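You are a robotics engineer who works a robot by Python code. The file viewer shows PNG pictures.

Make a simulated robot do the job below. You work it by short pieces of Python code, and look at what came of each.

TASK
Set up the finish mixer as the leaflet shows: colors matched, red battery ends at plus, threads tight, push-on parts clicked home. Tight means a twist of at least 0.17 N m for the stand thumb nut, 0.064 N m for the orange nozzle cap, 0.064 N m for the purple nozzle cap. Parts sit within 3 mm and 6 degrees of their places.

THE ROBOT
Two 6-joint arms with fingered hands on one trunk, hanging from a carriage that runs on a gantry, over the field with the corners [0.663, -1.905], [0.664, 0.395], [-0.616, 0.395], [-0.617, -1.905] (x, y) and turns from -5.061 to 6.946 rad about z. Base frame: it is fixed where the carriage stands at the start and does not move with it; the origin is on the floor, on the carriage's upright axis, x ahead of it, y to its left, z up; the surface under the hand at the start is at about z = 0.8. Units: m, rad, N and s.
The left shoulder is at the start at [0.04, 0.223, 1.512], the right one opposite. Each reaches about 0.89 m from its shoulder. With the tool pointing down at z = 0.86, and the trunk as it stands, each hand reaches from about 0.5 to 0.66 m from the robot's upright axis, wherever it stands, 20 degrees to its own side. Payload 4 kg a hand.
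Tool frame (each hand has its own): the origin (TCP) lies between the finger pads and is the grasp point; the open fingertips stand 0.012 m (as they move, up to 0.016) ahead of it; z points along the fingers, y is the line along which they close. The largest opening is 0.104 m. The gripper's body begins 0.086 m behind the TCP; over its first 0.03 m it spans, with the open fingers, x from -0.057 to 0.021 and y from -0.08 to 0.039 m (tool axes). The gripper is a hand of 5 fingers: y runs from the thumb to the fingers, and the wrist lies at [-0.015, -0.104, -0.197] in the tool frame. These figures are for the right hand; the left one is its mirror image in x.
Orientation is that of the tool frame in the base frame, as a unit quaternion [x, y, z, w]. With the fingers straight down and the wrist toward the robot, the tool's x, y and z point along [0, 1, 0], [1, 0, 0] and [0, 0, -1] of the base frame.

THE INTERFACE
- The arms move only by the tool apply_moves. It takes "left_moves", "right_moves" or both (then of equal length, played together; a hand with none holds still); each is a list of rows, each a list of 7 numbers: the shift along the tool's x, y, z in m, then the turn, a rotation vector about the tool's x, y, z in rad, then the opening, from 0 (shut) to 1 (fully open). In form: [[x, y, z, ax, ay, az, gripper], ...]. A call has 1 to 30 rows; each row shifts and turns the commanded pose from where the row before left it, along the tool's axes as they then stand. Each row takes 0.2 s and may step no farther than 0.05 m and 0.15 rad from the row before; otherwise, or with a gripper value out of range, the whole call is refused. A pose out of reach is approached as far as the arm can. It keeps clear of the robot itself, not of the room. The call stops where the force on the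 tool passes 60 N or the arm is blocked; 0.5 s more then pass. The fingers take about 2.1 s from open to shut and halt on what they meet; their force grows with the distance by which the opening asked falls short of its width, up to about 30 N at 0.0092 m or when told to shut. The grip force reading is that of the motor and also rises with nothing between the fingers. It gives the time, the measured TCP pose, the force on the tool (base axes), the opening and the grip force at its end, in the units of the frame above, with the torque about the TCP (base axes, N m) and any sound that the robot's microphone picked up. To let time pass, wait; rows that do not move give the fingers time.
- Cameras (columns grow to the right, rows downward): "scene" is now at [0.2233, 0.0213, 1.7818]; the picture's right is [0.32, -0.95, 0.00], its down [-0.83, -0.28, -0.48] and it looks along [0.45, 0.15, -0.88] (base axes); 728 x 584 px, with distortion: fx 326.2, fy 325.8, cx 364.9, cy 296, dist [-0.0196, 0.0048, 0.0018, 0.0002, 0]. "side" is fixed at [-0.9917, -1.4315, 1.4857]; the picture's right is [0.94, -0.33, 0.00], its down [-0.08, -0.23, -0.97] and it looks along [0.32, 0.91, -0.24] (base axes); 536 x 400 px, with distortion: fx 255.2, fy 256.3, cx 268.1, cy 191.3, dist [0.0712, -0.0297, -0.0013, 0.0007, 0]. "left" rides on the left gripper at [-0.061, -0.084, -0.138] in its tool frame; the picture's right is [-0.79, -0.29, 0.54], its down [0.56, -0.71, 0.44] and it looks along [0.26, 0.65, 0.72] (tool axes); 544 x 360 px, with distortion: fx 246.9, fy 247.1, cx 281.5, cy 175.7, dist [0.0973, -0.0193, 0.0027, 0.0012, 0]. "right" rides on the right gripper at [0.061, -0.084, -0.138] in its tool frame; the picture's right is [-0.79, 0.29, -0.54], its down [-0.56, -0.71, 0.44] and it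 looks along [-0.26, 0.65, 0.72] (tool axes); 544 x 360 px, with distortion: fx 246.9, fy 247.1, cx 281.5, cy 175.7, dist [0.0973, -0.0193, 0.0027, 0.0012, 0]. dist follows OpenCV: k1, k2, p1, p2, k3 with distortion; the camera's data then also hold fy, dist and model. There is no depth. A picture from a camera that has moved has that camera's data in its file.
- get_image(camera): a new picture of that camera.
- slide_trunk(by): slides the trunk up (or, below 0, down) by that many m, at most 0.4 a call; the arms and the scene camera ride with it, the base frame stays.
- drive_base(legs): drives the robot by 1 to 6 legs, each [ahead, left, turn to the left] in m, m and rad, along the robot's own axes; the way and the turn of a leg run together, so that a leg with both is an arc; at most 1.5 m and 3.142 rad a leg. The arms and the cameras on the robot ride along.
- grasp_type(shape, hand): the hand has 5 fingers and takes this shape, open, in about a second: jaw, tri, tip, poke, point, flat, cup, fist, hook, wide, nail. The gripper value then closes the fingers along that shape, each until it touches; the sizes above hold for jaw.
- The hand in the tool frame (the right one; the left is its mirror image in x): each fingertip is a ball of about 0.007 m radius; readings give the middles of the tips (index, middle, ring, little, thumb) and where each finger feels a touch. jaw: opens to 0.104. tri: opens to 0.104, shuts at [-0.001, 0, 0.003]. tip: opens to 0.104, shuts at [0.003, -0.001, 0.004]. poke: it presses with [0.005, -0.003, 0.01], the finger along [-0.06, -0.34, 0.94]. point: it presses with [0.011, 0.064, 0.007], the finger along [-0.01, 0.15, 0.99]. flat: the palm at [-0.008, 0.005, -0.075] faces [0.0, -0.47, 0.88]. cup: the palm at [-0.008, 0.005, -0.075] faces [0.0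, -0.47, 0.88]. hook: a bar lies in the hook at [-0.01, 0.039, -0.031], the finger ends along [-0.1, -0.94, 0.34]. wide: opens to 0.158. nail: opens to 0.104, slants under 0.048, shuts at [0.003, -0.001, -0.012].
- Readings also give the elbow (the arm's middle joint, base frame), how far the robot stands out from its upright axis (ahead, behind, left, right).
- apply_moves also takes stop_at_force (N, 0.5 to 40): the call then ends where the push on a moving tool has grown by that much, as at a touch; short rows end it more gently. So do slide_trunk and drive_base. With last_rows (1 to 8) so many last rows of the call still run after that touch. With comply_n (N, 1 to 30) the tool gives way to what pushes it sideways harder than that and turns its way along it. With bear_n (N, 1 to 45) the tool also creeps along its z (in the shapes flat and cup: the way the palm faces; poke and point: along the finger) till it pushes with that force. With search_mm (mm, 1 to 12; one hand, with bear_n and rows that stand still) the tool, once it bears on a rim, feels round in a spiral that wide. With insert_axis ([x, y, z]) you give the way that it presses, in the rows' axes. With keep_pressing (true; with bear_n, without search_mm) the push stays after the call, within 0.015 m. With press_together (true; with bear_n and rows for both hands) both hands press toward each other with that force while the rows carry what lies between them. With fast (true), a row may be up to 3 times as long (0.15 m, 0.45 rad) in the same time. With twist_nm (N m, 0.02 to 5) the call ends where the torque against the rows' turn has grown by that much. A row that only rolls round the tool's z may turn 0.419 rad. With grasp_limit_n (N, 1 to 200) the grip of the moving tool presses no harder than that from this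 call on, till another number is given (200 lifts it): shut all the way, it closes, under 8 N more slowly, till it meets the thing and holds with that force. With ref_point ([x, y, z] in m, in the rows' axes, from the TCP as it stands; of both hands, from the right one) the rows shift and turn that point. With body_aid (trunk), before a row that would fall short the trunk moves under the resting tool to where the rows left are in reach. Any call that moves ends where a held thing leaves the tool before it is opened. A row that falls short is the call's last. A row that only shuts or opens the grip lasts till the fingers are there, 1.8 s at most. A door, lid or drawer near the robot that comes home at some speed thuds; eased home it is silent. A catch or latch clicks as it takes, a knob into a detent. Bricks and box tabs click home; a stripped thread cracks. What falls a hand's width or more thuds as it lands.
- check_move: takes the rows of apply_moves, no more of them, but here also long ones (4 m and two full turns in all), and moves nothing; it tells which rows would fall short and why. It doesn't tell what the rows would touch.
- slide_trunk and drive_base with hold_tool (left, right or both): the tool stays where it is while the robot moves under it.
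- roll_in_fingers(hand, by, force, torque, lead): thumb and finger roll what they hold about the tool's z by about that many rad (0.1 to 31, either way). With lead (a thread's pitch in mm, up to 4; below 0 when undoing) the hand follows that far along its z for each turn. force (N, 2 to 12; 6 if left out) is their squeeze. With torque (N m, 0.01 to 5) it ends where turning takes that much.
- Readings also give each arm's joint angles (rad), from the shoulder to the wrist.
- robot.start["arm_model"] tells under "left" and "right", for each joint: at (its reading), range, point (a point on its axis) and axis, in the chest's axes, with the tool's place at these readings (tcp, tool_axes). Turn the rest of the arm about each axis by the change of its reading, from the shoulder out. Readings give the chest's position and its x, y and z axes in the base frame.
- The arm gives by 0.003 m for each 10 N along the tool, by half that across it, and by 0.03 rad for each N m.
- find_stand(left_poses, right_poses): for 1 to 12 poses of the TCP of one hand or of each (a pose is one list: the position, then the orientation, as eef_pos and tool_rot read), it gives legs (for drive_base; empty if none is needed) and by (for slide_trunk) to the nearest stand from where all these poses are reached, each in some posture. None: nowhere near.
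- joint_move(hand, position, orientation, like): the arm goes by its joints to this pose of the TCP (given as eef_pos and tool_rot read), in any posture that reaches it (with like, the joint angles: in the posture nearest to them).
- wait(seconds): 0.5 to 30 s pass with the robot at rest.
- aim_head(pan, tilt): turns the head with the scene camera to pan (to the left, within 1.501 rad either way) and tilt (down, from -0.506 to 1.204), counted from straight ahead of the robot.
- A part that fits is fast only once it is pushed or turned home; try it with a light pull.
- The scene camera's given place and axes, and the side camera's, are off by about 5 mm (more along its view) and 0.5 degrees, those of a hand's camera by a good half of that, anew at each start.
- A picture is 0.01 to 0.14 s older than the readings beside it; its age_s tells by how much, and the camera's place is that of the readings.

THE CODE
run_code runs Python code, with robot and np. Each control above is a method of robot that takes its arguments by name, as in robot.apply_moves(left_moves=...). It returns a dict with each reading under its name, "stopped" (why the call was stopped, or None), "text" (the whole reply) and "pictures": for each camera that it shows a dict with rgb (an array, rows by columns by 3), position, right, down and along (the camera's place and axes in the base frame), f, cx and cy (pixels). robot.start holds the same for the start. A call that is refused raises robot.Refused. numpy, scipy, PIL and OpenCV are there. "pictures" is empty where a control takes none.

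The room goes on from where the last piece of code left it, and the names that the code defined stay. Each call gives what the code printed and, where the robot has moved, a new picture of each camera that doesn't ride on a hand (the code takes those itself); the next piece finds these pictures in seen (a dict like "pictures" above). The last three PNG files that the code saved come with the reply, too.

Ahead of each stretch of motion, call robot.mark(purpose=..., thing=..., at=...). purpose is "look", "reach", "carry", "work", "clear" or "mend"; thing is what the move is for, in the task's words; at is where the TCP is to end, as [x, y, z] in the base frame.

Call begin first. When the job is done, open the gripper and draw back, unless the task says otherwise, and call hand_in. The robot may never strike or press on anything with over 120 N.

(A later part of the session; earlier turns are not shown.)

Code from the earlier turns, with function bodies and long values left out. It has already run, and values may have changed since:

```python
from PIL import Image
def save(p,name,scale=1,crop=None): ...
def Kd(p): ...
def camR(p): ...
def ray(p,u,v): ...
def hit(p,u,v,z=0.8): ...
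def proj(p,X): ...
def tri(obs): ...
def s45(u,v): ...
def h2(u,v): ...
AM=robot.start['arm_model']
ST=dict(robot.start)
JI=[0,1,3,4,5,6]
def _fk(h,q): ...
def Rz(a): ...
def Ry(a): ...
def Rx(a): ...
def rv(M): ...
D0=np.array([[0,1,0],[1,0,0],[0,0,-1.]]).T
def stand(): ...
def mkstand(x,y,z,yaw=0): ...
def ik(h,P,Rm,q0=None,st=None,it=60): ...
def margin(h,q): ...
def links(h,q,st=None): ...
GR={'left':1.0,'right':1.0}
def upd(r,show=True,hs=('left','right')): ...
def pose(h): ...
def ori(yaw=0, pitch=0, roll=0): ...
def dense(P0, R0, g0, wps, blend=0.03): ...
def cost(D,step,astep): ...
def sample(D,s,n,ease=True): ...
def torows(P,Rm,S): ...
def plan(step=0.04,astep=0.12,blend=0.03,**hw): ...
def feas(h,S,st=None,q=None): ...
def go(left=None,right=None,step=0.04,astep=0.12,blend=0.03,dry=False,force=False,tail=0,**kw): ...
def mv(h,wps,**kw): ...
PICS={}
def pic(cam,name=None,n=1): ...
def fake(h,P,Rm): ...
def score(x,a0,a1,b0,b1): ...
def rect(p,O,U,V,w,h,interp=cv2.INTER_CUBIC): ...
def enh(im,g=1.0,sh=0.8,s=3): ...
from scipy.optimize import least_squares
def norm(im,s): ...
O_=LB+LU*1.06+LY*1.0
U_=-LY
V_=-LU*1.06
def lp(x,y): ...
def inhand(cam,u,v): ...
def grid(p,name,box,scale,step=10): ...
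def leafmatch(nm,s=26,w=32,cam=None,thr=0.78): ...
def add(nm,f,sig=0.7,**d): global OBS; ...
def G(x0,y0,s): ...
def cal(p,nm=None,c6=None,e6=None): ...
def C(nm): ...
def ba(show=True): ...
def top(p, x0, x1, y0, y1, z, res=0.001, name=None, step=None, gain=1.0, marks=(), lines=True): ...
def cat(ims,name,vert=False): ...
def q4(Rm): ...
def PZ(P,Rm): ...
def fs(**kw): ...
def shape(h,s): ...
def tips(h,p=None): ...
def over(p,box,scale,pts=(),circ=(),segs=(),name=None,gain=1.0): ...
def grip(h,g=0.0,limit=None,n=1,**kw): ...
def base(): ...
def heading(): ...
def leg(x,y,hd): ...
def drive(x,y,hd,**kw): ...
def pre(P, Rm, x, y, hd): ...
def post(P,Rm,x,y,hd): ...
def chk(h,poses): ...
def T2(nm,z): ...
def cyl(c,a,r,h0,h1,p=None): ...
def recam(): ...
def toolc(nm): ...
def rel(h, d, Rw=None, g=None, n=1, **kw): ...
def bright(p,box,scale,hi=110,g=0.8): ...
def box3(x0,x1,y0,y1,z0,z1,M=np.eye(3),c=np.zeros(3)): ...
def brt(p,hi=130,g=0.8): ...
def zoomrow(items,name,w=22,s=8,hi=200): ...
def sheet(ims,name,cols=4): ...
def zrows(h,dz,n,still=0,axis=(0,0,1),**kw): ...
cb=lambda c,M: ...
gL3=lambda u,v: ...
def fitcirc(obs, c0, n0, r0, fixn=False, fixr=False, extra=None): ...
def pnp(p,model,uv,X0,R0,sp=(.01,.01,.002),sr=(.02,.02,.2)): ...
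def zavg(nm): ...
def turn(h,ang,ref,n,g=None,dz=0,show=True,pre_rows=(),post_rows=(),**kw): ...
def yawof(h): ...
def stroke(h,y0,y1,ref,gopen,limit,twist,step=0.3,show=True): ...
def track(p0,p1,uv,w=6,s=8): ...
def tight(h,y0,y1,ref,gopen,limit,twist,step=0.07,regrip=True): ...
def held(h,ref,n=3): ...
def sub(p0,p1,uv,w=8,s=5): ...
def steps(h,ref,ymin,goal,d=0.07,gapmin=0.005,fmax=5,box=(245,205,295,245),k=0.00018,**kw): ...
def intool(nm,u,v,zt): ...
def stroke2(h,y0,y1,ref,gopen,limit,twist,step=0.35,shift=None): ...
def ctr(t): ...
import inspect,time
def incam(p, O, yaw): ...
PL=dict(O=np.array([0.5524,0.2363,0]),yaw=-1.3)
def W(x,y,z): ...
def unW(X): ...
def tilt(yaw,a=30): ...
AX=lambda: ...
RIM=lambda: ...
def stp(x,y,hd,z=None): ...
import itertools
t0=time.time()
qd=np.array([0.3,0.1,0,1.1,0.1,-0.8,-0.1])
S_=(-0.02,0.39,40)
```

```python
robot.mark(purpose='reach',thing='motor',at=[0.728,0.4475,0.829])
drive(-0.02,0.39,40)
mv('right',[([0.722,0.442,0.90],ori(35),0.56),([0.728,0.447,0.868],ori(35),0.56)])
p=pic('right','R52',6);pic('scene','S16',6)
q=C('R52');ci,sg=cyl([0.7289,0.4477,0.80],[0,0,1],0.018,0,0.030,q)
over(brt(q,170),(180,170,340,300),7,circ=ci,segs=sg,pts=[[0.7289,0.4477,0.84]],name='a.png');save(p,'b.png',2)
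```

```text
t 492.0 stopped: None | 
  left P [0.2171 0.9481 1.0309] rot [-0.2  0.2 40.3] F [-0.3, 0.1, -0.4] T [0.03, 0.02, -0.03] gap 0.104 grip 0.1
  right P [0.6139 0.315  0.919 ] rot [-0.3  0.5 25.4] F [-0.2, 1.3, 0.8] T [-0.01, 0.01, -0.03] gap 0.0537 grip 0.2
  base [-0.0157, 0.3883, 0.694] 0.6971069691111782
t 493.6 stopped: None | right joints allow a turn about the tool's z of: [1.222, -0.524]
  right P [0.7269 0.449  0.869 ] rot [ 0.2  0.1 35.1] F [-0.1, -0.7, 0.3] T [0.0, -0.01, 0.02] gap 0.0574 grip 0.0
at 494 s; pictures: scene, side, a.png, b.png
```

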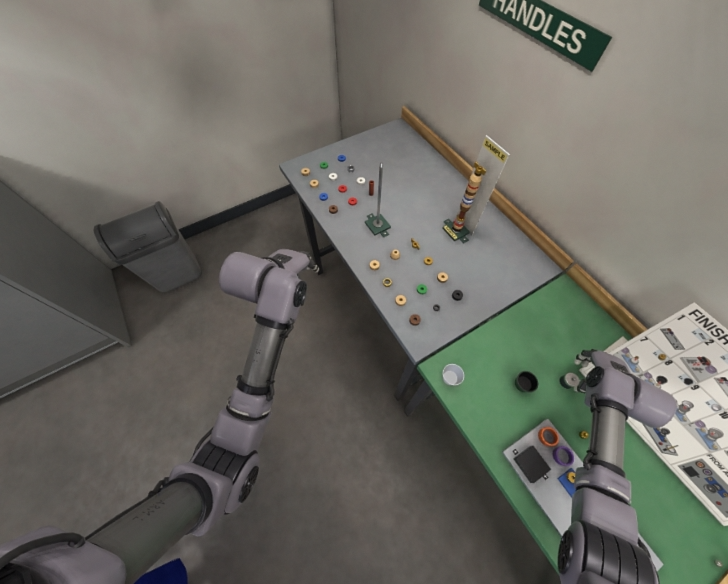

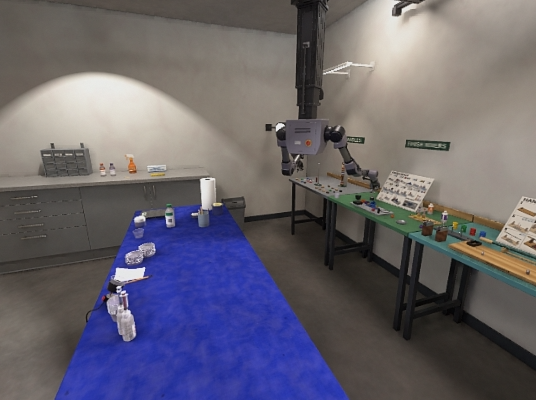

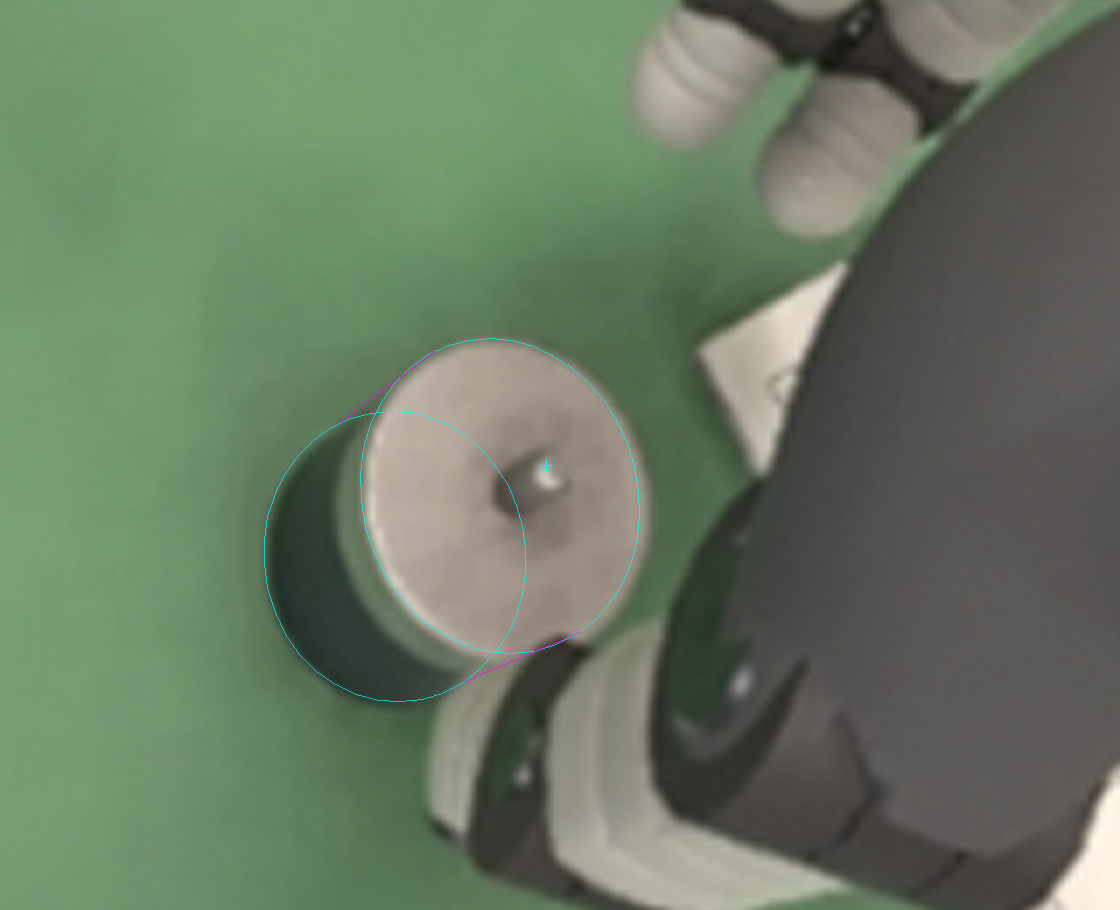

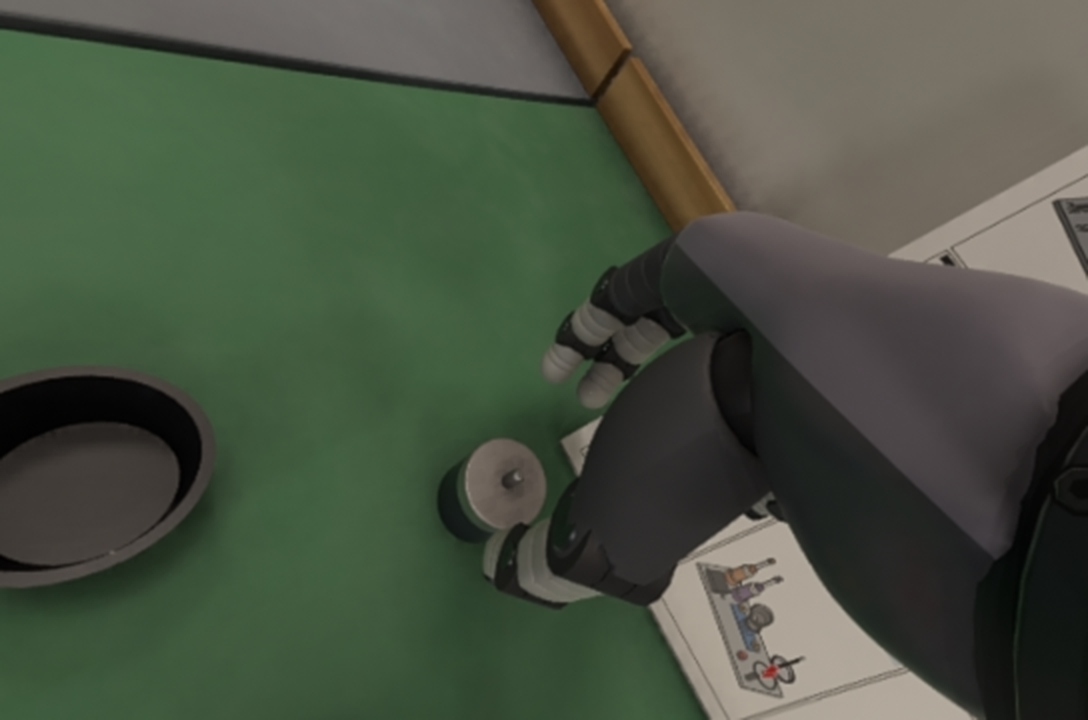

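```python
mv('right',[([0.7287,0.4472,0.848],ori(35),0.54),([0.7287,0.4472,0.8295],ori(35),0.50)],step=0.015,blend=0.005)
grip('right',0,limit=16,n=3)
p=pic('right','R53',6)
q=C('R53');ci,sg=cyl([0.7289,0.4477,0.80],[0,0,1],0.018,0,0.031,q)
over(brt(q,150),(200,160,340,280),8,circ=ci,segs=sg,pts=[[0.7289,0.4477,0.84]],name='a.png')
```

```text
t 494.6 stopped: None | right joints allow a turn about the tool's z of: [0.873, -0.175]
  right P [0.7294 0.4465 0.829 ] rot [-0.2 -0.1 35. ] F [-0.1, 0.0, -0.4] T [-0.02, 0.01, -0.02] gap 0.0503 grip 0.2
t 496.5 stopped: None | right joints allow a turn about the tool's z of: [0.873, -0.175]
  right P [0.7292 0.4463 0.8289] rot [-0.2 -0.1 35. ] F [-0.2, 0.2, -0.4] T [-0.01, -0.04, 0.01] gap 0.0279 grip 11.3
    right_mean force: [0.01, -0.17, 0.12]
    right_touch: [[0.0064, 0.0154, 0.005], [-0.0082, 0.0129, 0.0038], -, -, [-0.0006, -0.0198, 0.0029]]
   tips [[0.0067, 0.0205, 0.0041], [-0.01, 0.0174, 0.0035]] [0.0002, -0.0242, 0.0029]
at 496 s; pictures: scene, side, a.png
```

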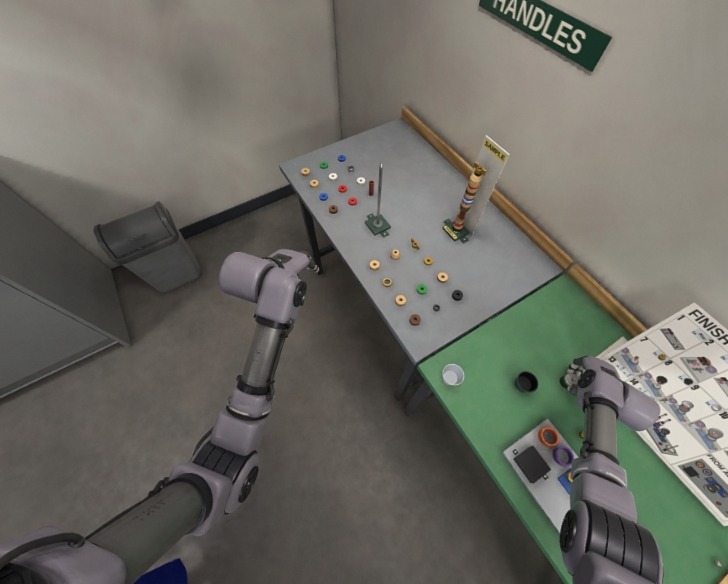

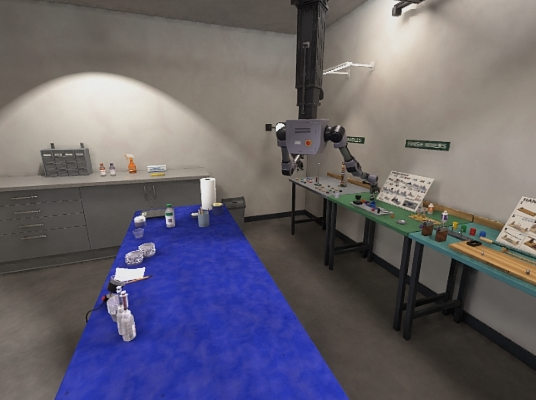

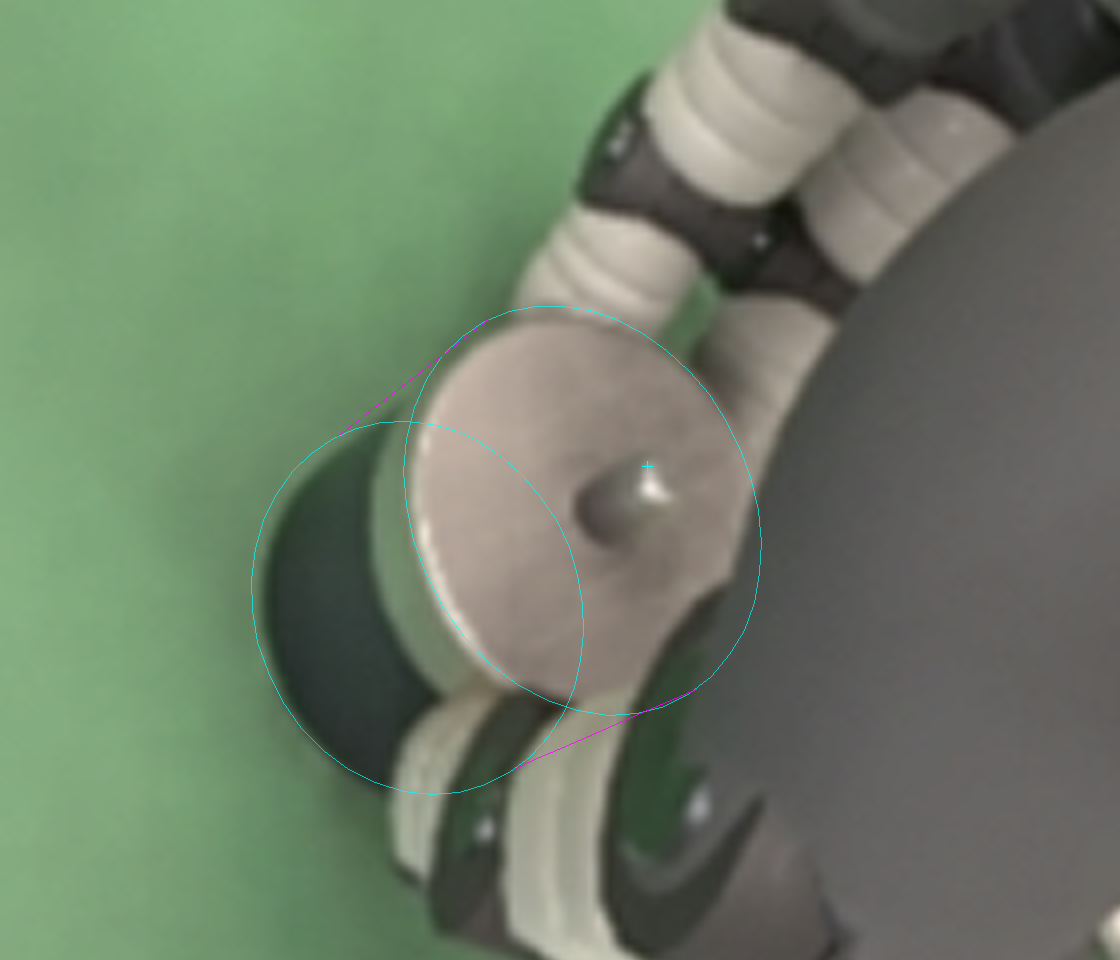

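```python
robot.mark(purpose='carry',thing='motor',at=[float(x) for x in RIM()+AX()*0.012])
P,Rm=pose('right')
mv('right',[(P+[0,0,0.02],Rm,0),(P+[-0.02,-0.02,0.085],ori(33),0),(RIM()+AX()*0.085,tilt(0),0),(RIM()+AX()*0.043,tilt(0),0)],step=0.035,blend=0.025)
p=pic('right','R54',8);pic('scene','S17',4)
q=C('R54');P,Rm=toolc('R54')
ci,sg=cyl(P+Rm@[-0.0005,-0.0025,0.029],-Rm[:,2],0.0178,0,0.031,q)
over(brt(q,150),(190,170,330,310),8,circ=ci+[(RIM(),0.0222,AX()),(RIM(),0.0187,AX())],segs=sg,name='a.png');save(p,'b.png',2)
```

```text
t 499.7 stopped: None | right joints allow a turn about the tool's z of: [2.094, -1.222]
  right P [0.5243 0.2372 0.8864] rot [ -0.2 -29.8  -1.1] F [0.0, -0.6, -0.4] T [0.03, 0.02, 0.03] gap 0.0266 grip 15.9
    right_touch: [[0.0062, 0.0152, 0.0039], [-0.0082, 0.0133, 0.0036], -, -, [-0.001, -0.0189, 0.0025]]
at 500 s; pictures: scene, side, a.png, b.png
```

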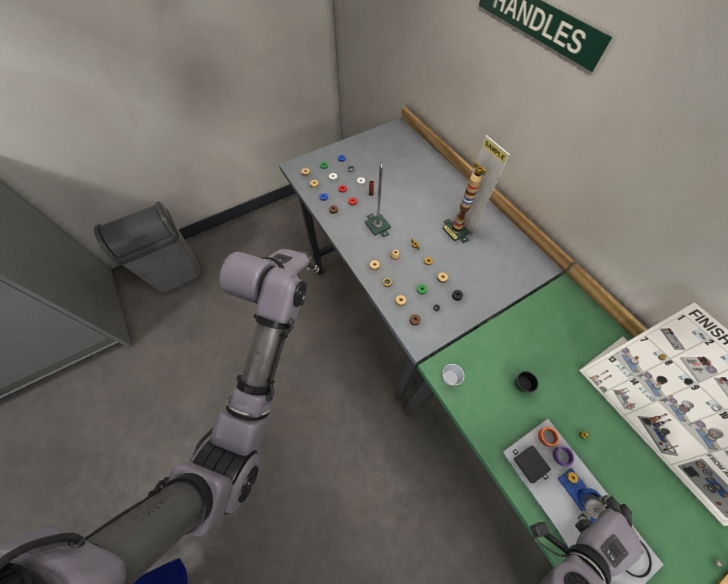

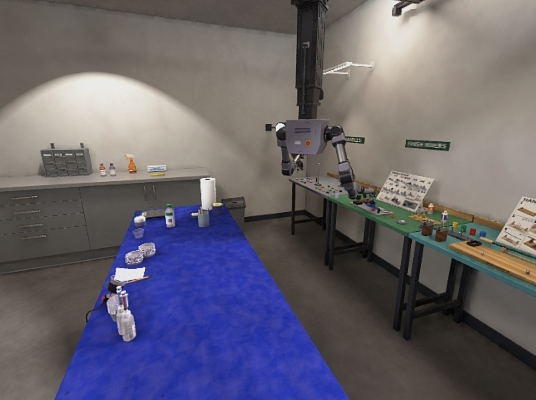

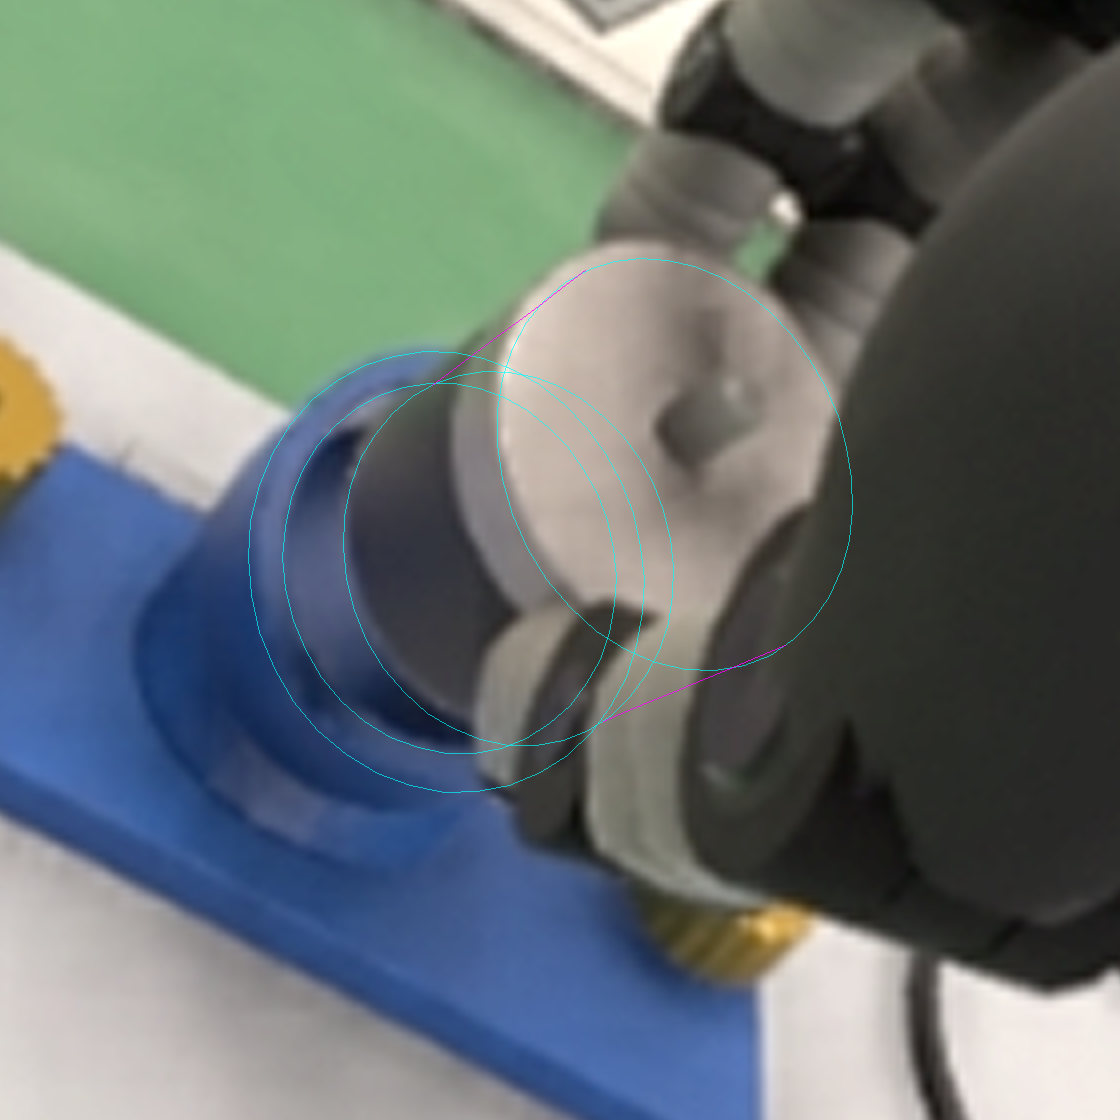

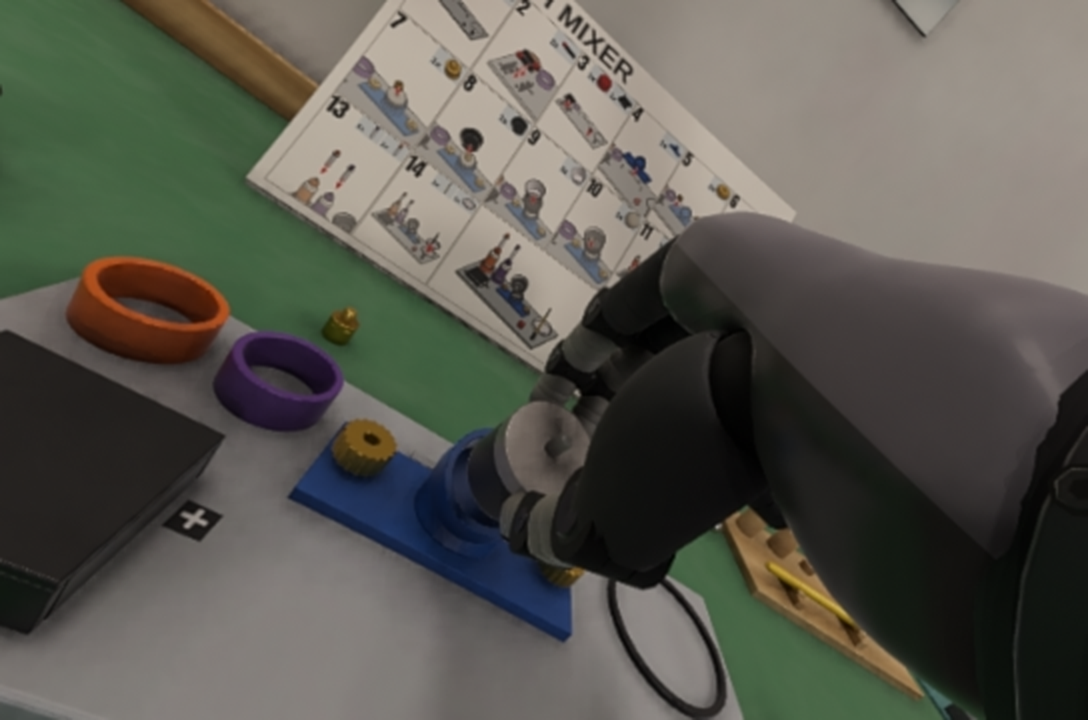

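```python
g=G(190,170,8);q=C('R54');P,Rm=toolc('R54')
def fitcyl(q,arcs,c0,n0,r,sn=0.05,sz=0.001,zax=None,pts=(),fr=0.0003):
    # arcs: list of (h along axis, radius or None, uv list); pts: (h,(u,v)); returns origin, axis
    n0=np.array(n0,float);e1=np.cross(n0,[0.1,1,0.01]);e1/=np.linalg.norm(e1);e2=np.cross(n0,e1);t=np.linspace(0,2*np.pi,361)[:,None];c0=np.array(c0,float)
    def un(x):
        n=n0+e1*x[3]+e2*x[4];return c0+x[:3],n/np.linalg.norm(n)
    def f(x):
        c,n=un(x);a=np.cross(n,e2);a/=np.linalg.norm(a);b=np.cross(n,a);res=[]
        for h,rr,uv in arcs:
            Q=proj(q,c+n*h+((r if rr is None else rr)+x[5])*(np.cos(t)*a+np.sin(t)*b))
            for w in uv:
                i=np.argmin(((Q[:-1]-w)**2).sum(1));tg=Q[(i+1)%360]-Q[(i-1)%360];tg/=np.linalg.norm(tg);d=np.array(w)-Q[i];res.append(d[0]*tg[1]-d[1]*tg[0])
        for h,w in pts: res+=list(proj(q,c+n*h)-w)
        return np.r_[np.array(res)/0.35,x[3:5]/sn,x[:3]@n0/sz,x[5]/fr]
    o=least_squares(f,np.zeros(6),x_scale=[.001]*3+[.02,.02,.001]);c,n=un(o.x)
    print('cyl c',c,'n',n,'dr %.4f'%o.x[5],'rms %.2f'%(0.35*np.sqrt(np.mean(o.fun[:-4]**2))));return c,n
mt=[g(*u) for u in [(497,400),(510,325),(555,268),(640,240),(730,265),(800,335),(828,390),(510,490),(555,575)]]
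mb=[g(*u) for u in [(348,520),(362,450),(400,398),(360,600),(400,668),(450,706)]]
mc,mn=fitcyl(q,[(0.031,None,mt),(0,None,mb)],P+Rm@[0,-0.001,0.029],-Rm[:,2],0.018,pts=[(0.031,g(697,432))])
print('motor bottom in tool',Rm.T@(mc-P),'axis',Rm.T@mn)
so=[g(*u) for u in [(420,345),(350,368),(295,412),(258,490),(250,560),(275,665),(335,742),(420,780)]]
si=[g(*u) for u in [(360,430),(305,465),(287,545),(305,645),(355,712),(430,742)][1:]]
sc,sn_=fitcyl(q,[(0,0.0222,so),(0,0.0187,si)],RIM(),AX(),0.02,sn=0.005)
print('rim in tool',Rm.T@(sc-P),Rm.T@sn_)
for u,X in [((291,494),W(-.0262,.0615,.8195)),((571,636),W(-.0262,-.0615,.8195))]: print(hit(q,*h2(*u),0.8195)-X)
ci,sg=cyl(mc,mn,0.018,0,0.031,q)
over(brt(q,150),(190,170,330,310),8,circ=ci+[(sc,0.0222,sn_),(sc,0.0187,sn_)],segs=sg,name='a.png')
bright(q,(190,190,290,290),10,110).save('b.png')
```

```text
cyl c [0.5384 0.2362 0.8617] n [-0.4911  0.0215  0.8708] dr -0.0001 rms 0.53
motor bottom in tool [-0.0005 -0.0008  0.0295] axis [ 0.0141  0.0062 -0.9999]
cyl c [0.5471 0.2366 0.8503] n [-0.5009  0.011   0.8654] dr 0.0000 rms 0.25
rim in tool [0.0001 0.0011 0.0437] [ 0.0033 -0.0049 -1.    ]
[-0.0018  0.0002  0.    ]
[ 0.0007 -0.0011  0.    ]
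at 500 s; pictures: a.png, b.png
```

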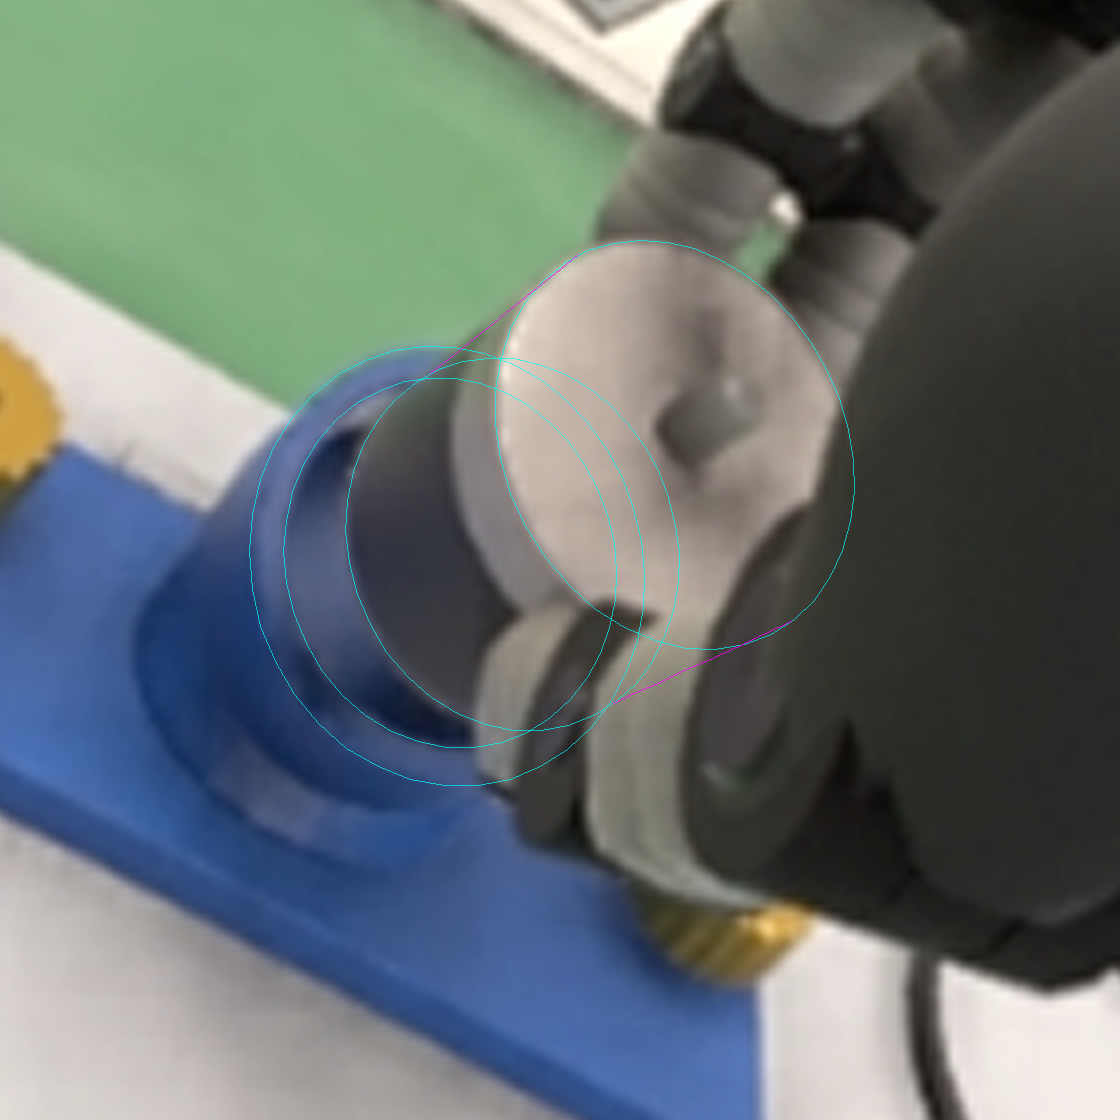

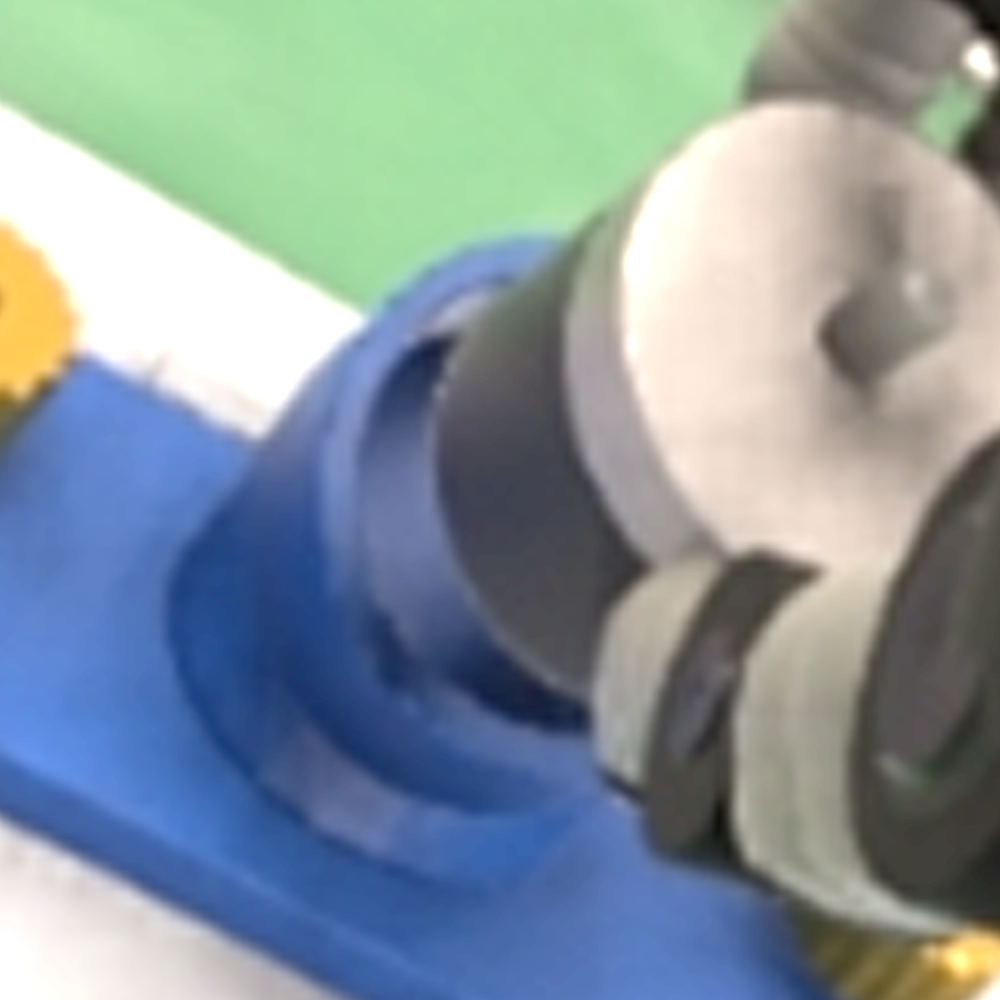

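```python
def ins(h,sh,d0,d1,F,row=0.0025,**kw):
    # shift sideways (tool xy) while advancing d0, then advance d1 in short rows till a touch
    n0=max(1,int(np.ceil(d0/0.005)));n=int(np.ceil(d1/row))
    rows=[[sh[0]/n0,sh[1]/n0,d0/n0,0,0,0,GR[h]]]*n0+[[0,0,d1/n,0,0,0,GR[h]]]*n
    P0,R0=pose(h);r=upd(robot.apply_moves(**{h+'_moves':[[float(x) for x in w] for w in rows]},stop_at_force=F,**kw),hs=(h,))
    print('   went (tool)',(R0.T@(pose(h)[0]-P0)).round(4),'F tool',(R0.T@np.array(r[h+'_ft_force'])).round(1));return r
P54=pose('right')
ins('right',(0.0004,0.0014),0.008,0.028,5)
p=pic('right','R55',6)
bright(p,(190,170,330,310),8,130).save('a.png')
```

```text
t 502.9 stopped: stopped in row 14 (right hand): the force on the tool changed by as much as was asked; the commanded pose now lies on the row's line, as far along as the tool got | right joints allow a turn about the tool's z of: [2.094, -1.047] | stopped in row 14 (right hand): the force on the tool changed by as much as was asked; the commanded pose now lies on the row's line, as far along as the tool got
  right P [0.5404 0.2377 0.8627] rot [ -0.2 -29.7  -1.1] F [-0.2, -0.6, -0.5] T [-0.05, -0.03, -0.04] gap 0.0268 grip 16.0
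    right_touch: [[0.0052, 0.0147, 0.0038], [-0.0084, 0.0128, 0.0038], -, -, [-0.0007, -0.0203, 0.003]]
   went (tool) [0.0008 0.0022 0.0286] F tool [-0.6 -0.4  0.3]
at 503 s; pictures: scene, side, a.png
```

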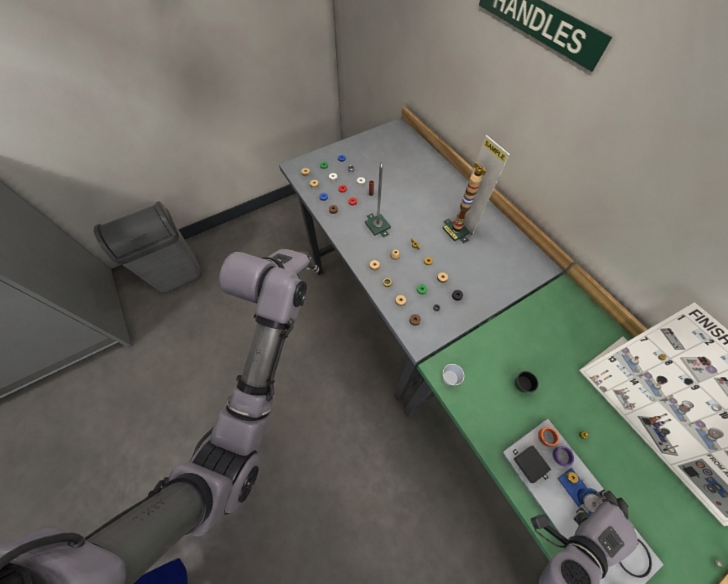

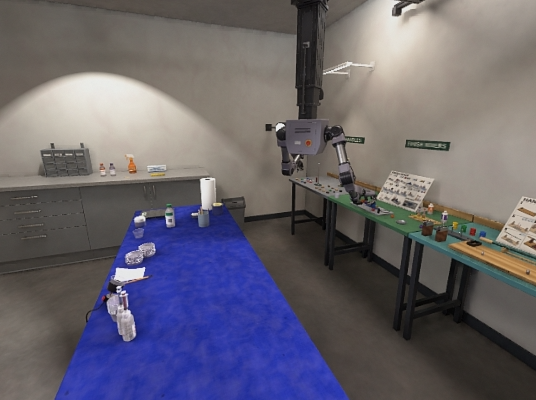

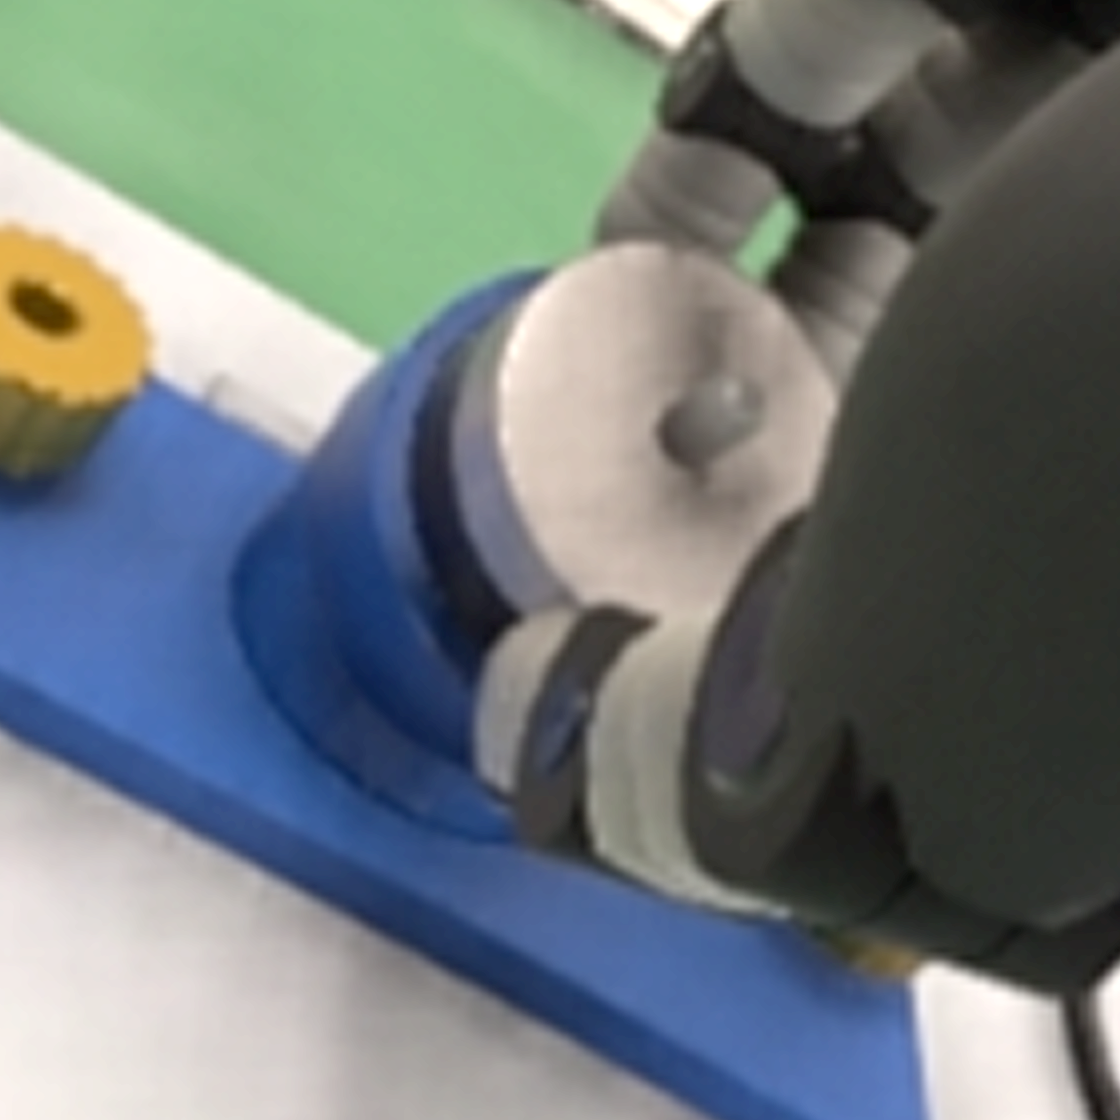

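```python
robot.mark(purpose='work',thing='motor',at=[float(x) for x in pose('right')[0]-AX()*0.003])
def press(h,F,n=5,**kw):
    P0,R0=pose(h);r=upd(robot.apply_moves(**{h+'_moves':[[0,0,0,0,0,0,GR[h]]]*n},bear_n=F,**kw),hs=(h,))
    print('   went (tool)',(R0.T@(pose(h)[0]-P0)).round(4),'F tool',(R0.T@np.array(r[h+'_ft_force'])).round(1));return r
press('right',12,7)
p=pic('right','R56',6)
bright(p,(190,170,330,310),8,130).save('a.png')
```

```text
t 504.5 stopped: None | right joints allow a turn about the tool's z of: [2.094, -0.873]
  right P [0.5417 0.2382 0.8613] rot [ -0.2 -29.8  -1.1] F [-6.1, -0.1, 7.4] T [0.0, 0.0, 0.04] gap 0.0278 grip 16.1
    right_mean force: [-5.43, -0.11, 7.3]
    right_touch: [[0.0067, 0.0149, 0.0044], [-0.0075, 0.0122, 0.0035], -, -, [0.0001, -0.0198, 0.0032]]
   went (tool) [0.0005 0.0004 0.0019] F tool [-0.2 -1.6 -9.5]
at 505 s; pictures: scene, side, a.png
```

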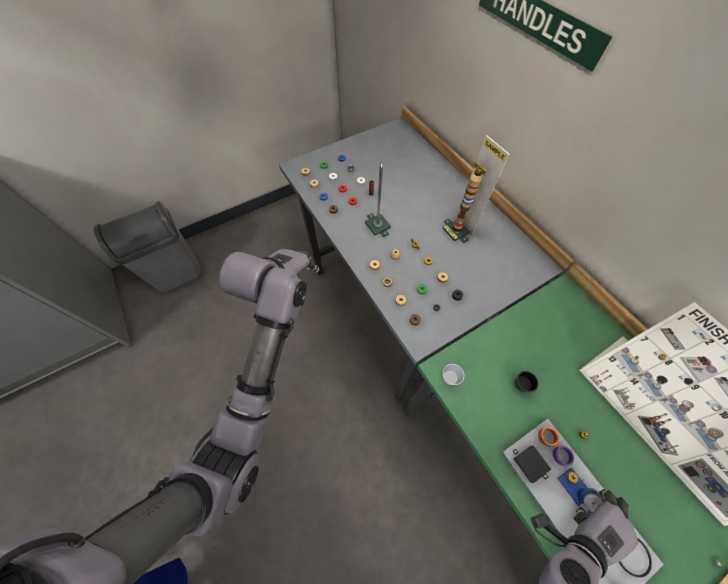

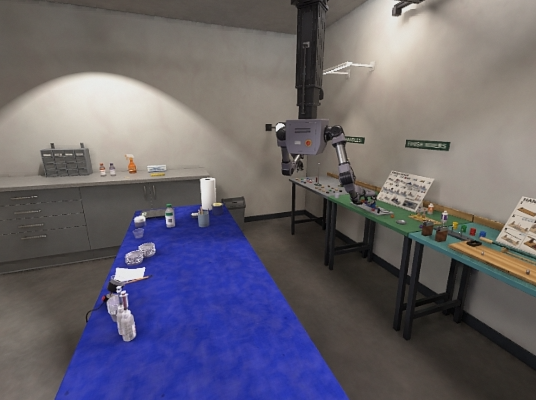

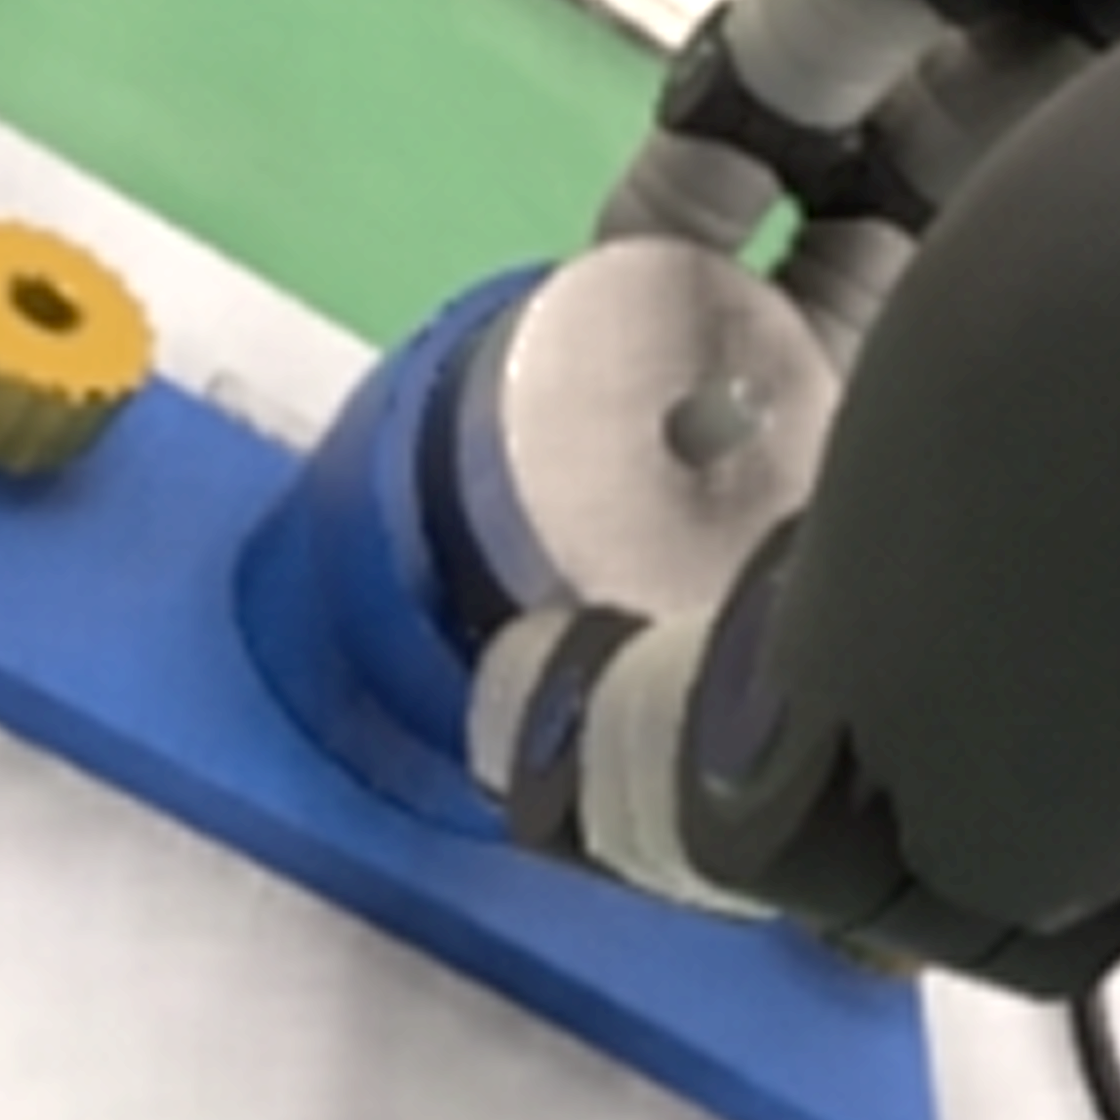

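```python
def leafbest(a0,a1,b0,b1,s=900,k=4):
    # fractions of the leaflet; picks the pictures that see the patch largest
    sc=[]
    for nm in PICS:
        p=C(nm);X=[O_+U_*a+V_*b for a in(a0,a1) for b in(b0,b1)]
        if min((np.array(X)-p['position'])@p['along'])<0.03: continue
        uv=proj(p,X);hh,ww=p['rgb'].shape[:2]
        d=(np.array(X)-p['position'])@camR(p)
        if (np.abs(d[:,0]/d[:,2])>1.3).any(): continue
        if any(u<0 or v<0 or u>ww or v>hh or inhand(p['cam'],u,v) for u,v in list(uv)+[uv.mean(0)]): continue
        e1,e2=uv[2]-uv[0],uv[1]-uv[0];sc.append((abs(e1[0]*e2[1]-e1[1]*e2[0]),nm))
    sc.sort(reverse=True);print([(int(a),n) for a,n in sc[:k]])
    w=int(s*(a1-a0)*np.linalg.norm(U_)/0.1);h=int(s*(b1-b0)*np.linalg.norm(V_)/0.1)
    return [Image.fromarray(rect(brt(C(n),np.percentile(C(n)['rgb'],99),1),O_+U_*a0+V_*b0,U_*(a1-a0),V_*(b1-b0),w,h)) for _,n in sc[:k]]
print(O_,U_,V_)
cat(leafbest(0.02,0.19,0.38,0.68,500,3),'a.png')
cat(leafbest(0.81,0.98,0.10,0.40,500,3),'b.png')
cat(leafbest(0.18,0.35,0.38,0.68,500,3),'c.png')
```

```text
[0.9605 0.463  1.0735] [-0.   -0.43 -0.  ] [-0.1685 -0.     -0.2735]
[(6384, 'L2'), (2000, 'S8'), (1483, 'S17')]
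[(1388, 'S6'), (1073, 'S2'), (1072, 'S1')]
[(7104, 'L2'), (2546, 'R56'), (2540, 'R55')]
at 505 s; pictures: a.png, b.png, c.png
```

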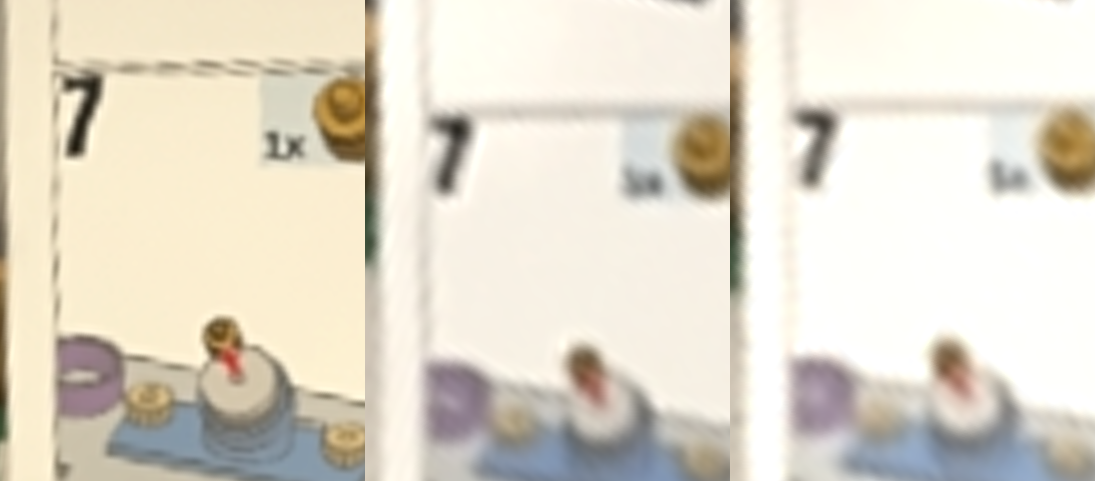

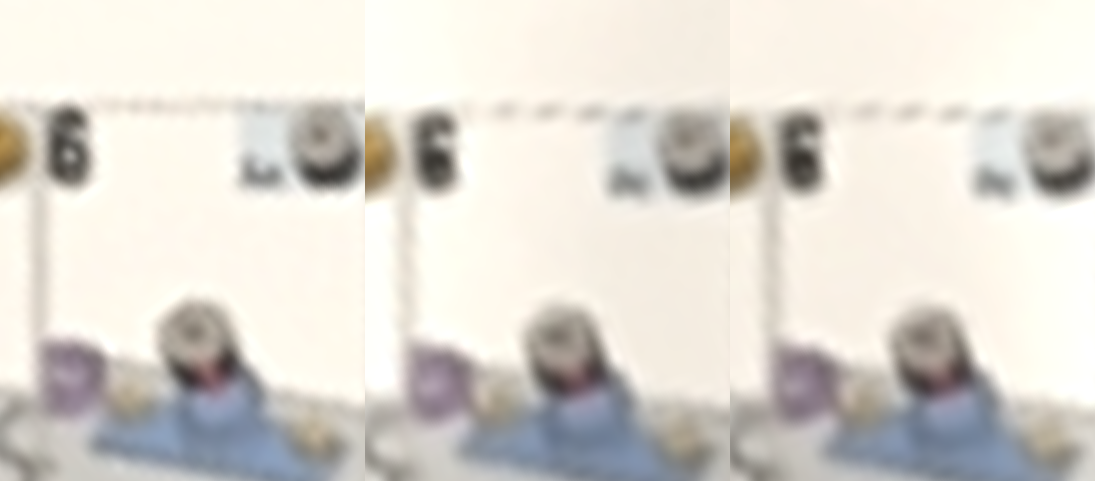

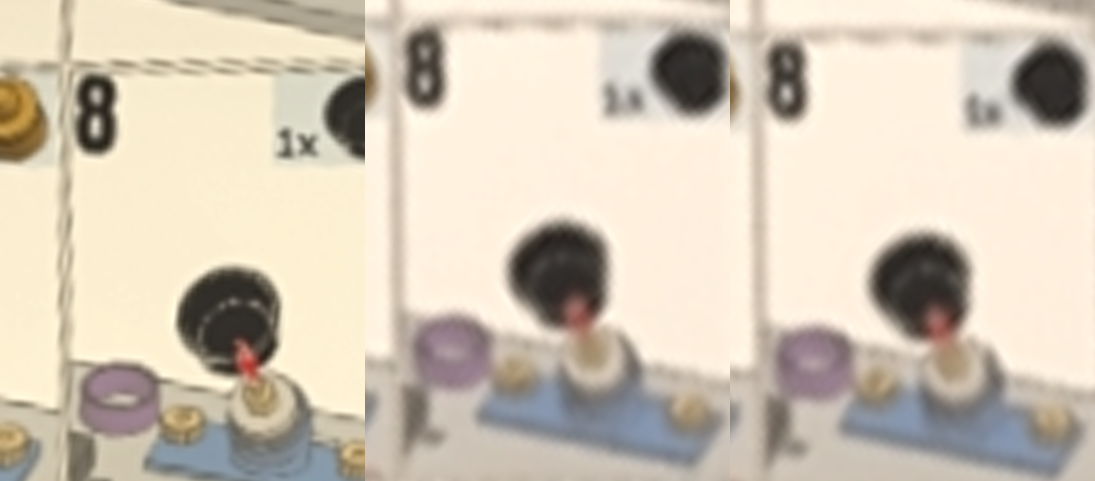

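```python
press('right',19,7,grasp_limit_n=22)
p=pic('right','R57',6)
bright(p,(190,170,330,310),8,130).save('a.png')
print(track(PICS['R56'],PICS['R57'],(124,90),8,4),track(PICS['R56'],PICS['R57'],(96,259),8,4))
```

```text
t 506.1 stopped: None | right joints allow a turn about the tool's z of: [2.094, -0.873]
  right P [0.5436 0.2369 0.8604] rot [ -0.2 -30.   -1.3] F [-9.5, 0.2, 14.4] T [-0.02, 0.04, -0.01] gap 0.0277 grip 22.3
    right_mean force: [-8.89, 0.34, 13.37]
    right_touch: [[0.006, 0.0148, 0.0034], [-0.008, 0.013, 0.0043], -, -, [-0.0016, -0.0203, 0.0031]]
   went (tool) [-0.0013  0.0012  0.0017] F tool [  0.   -1.1 -17.2]
[-1.25 -0.5 ] [0.   0.25]
at 506 s; pictures: scene, side, a.png
```

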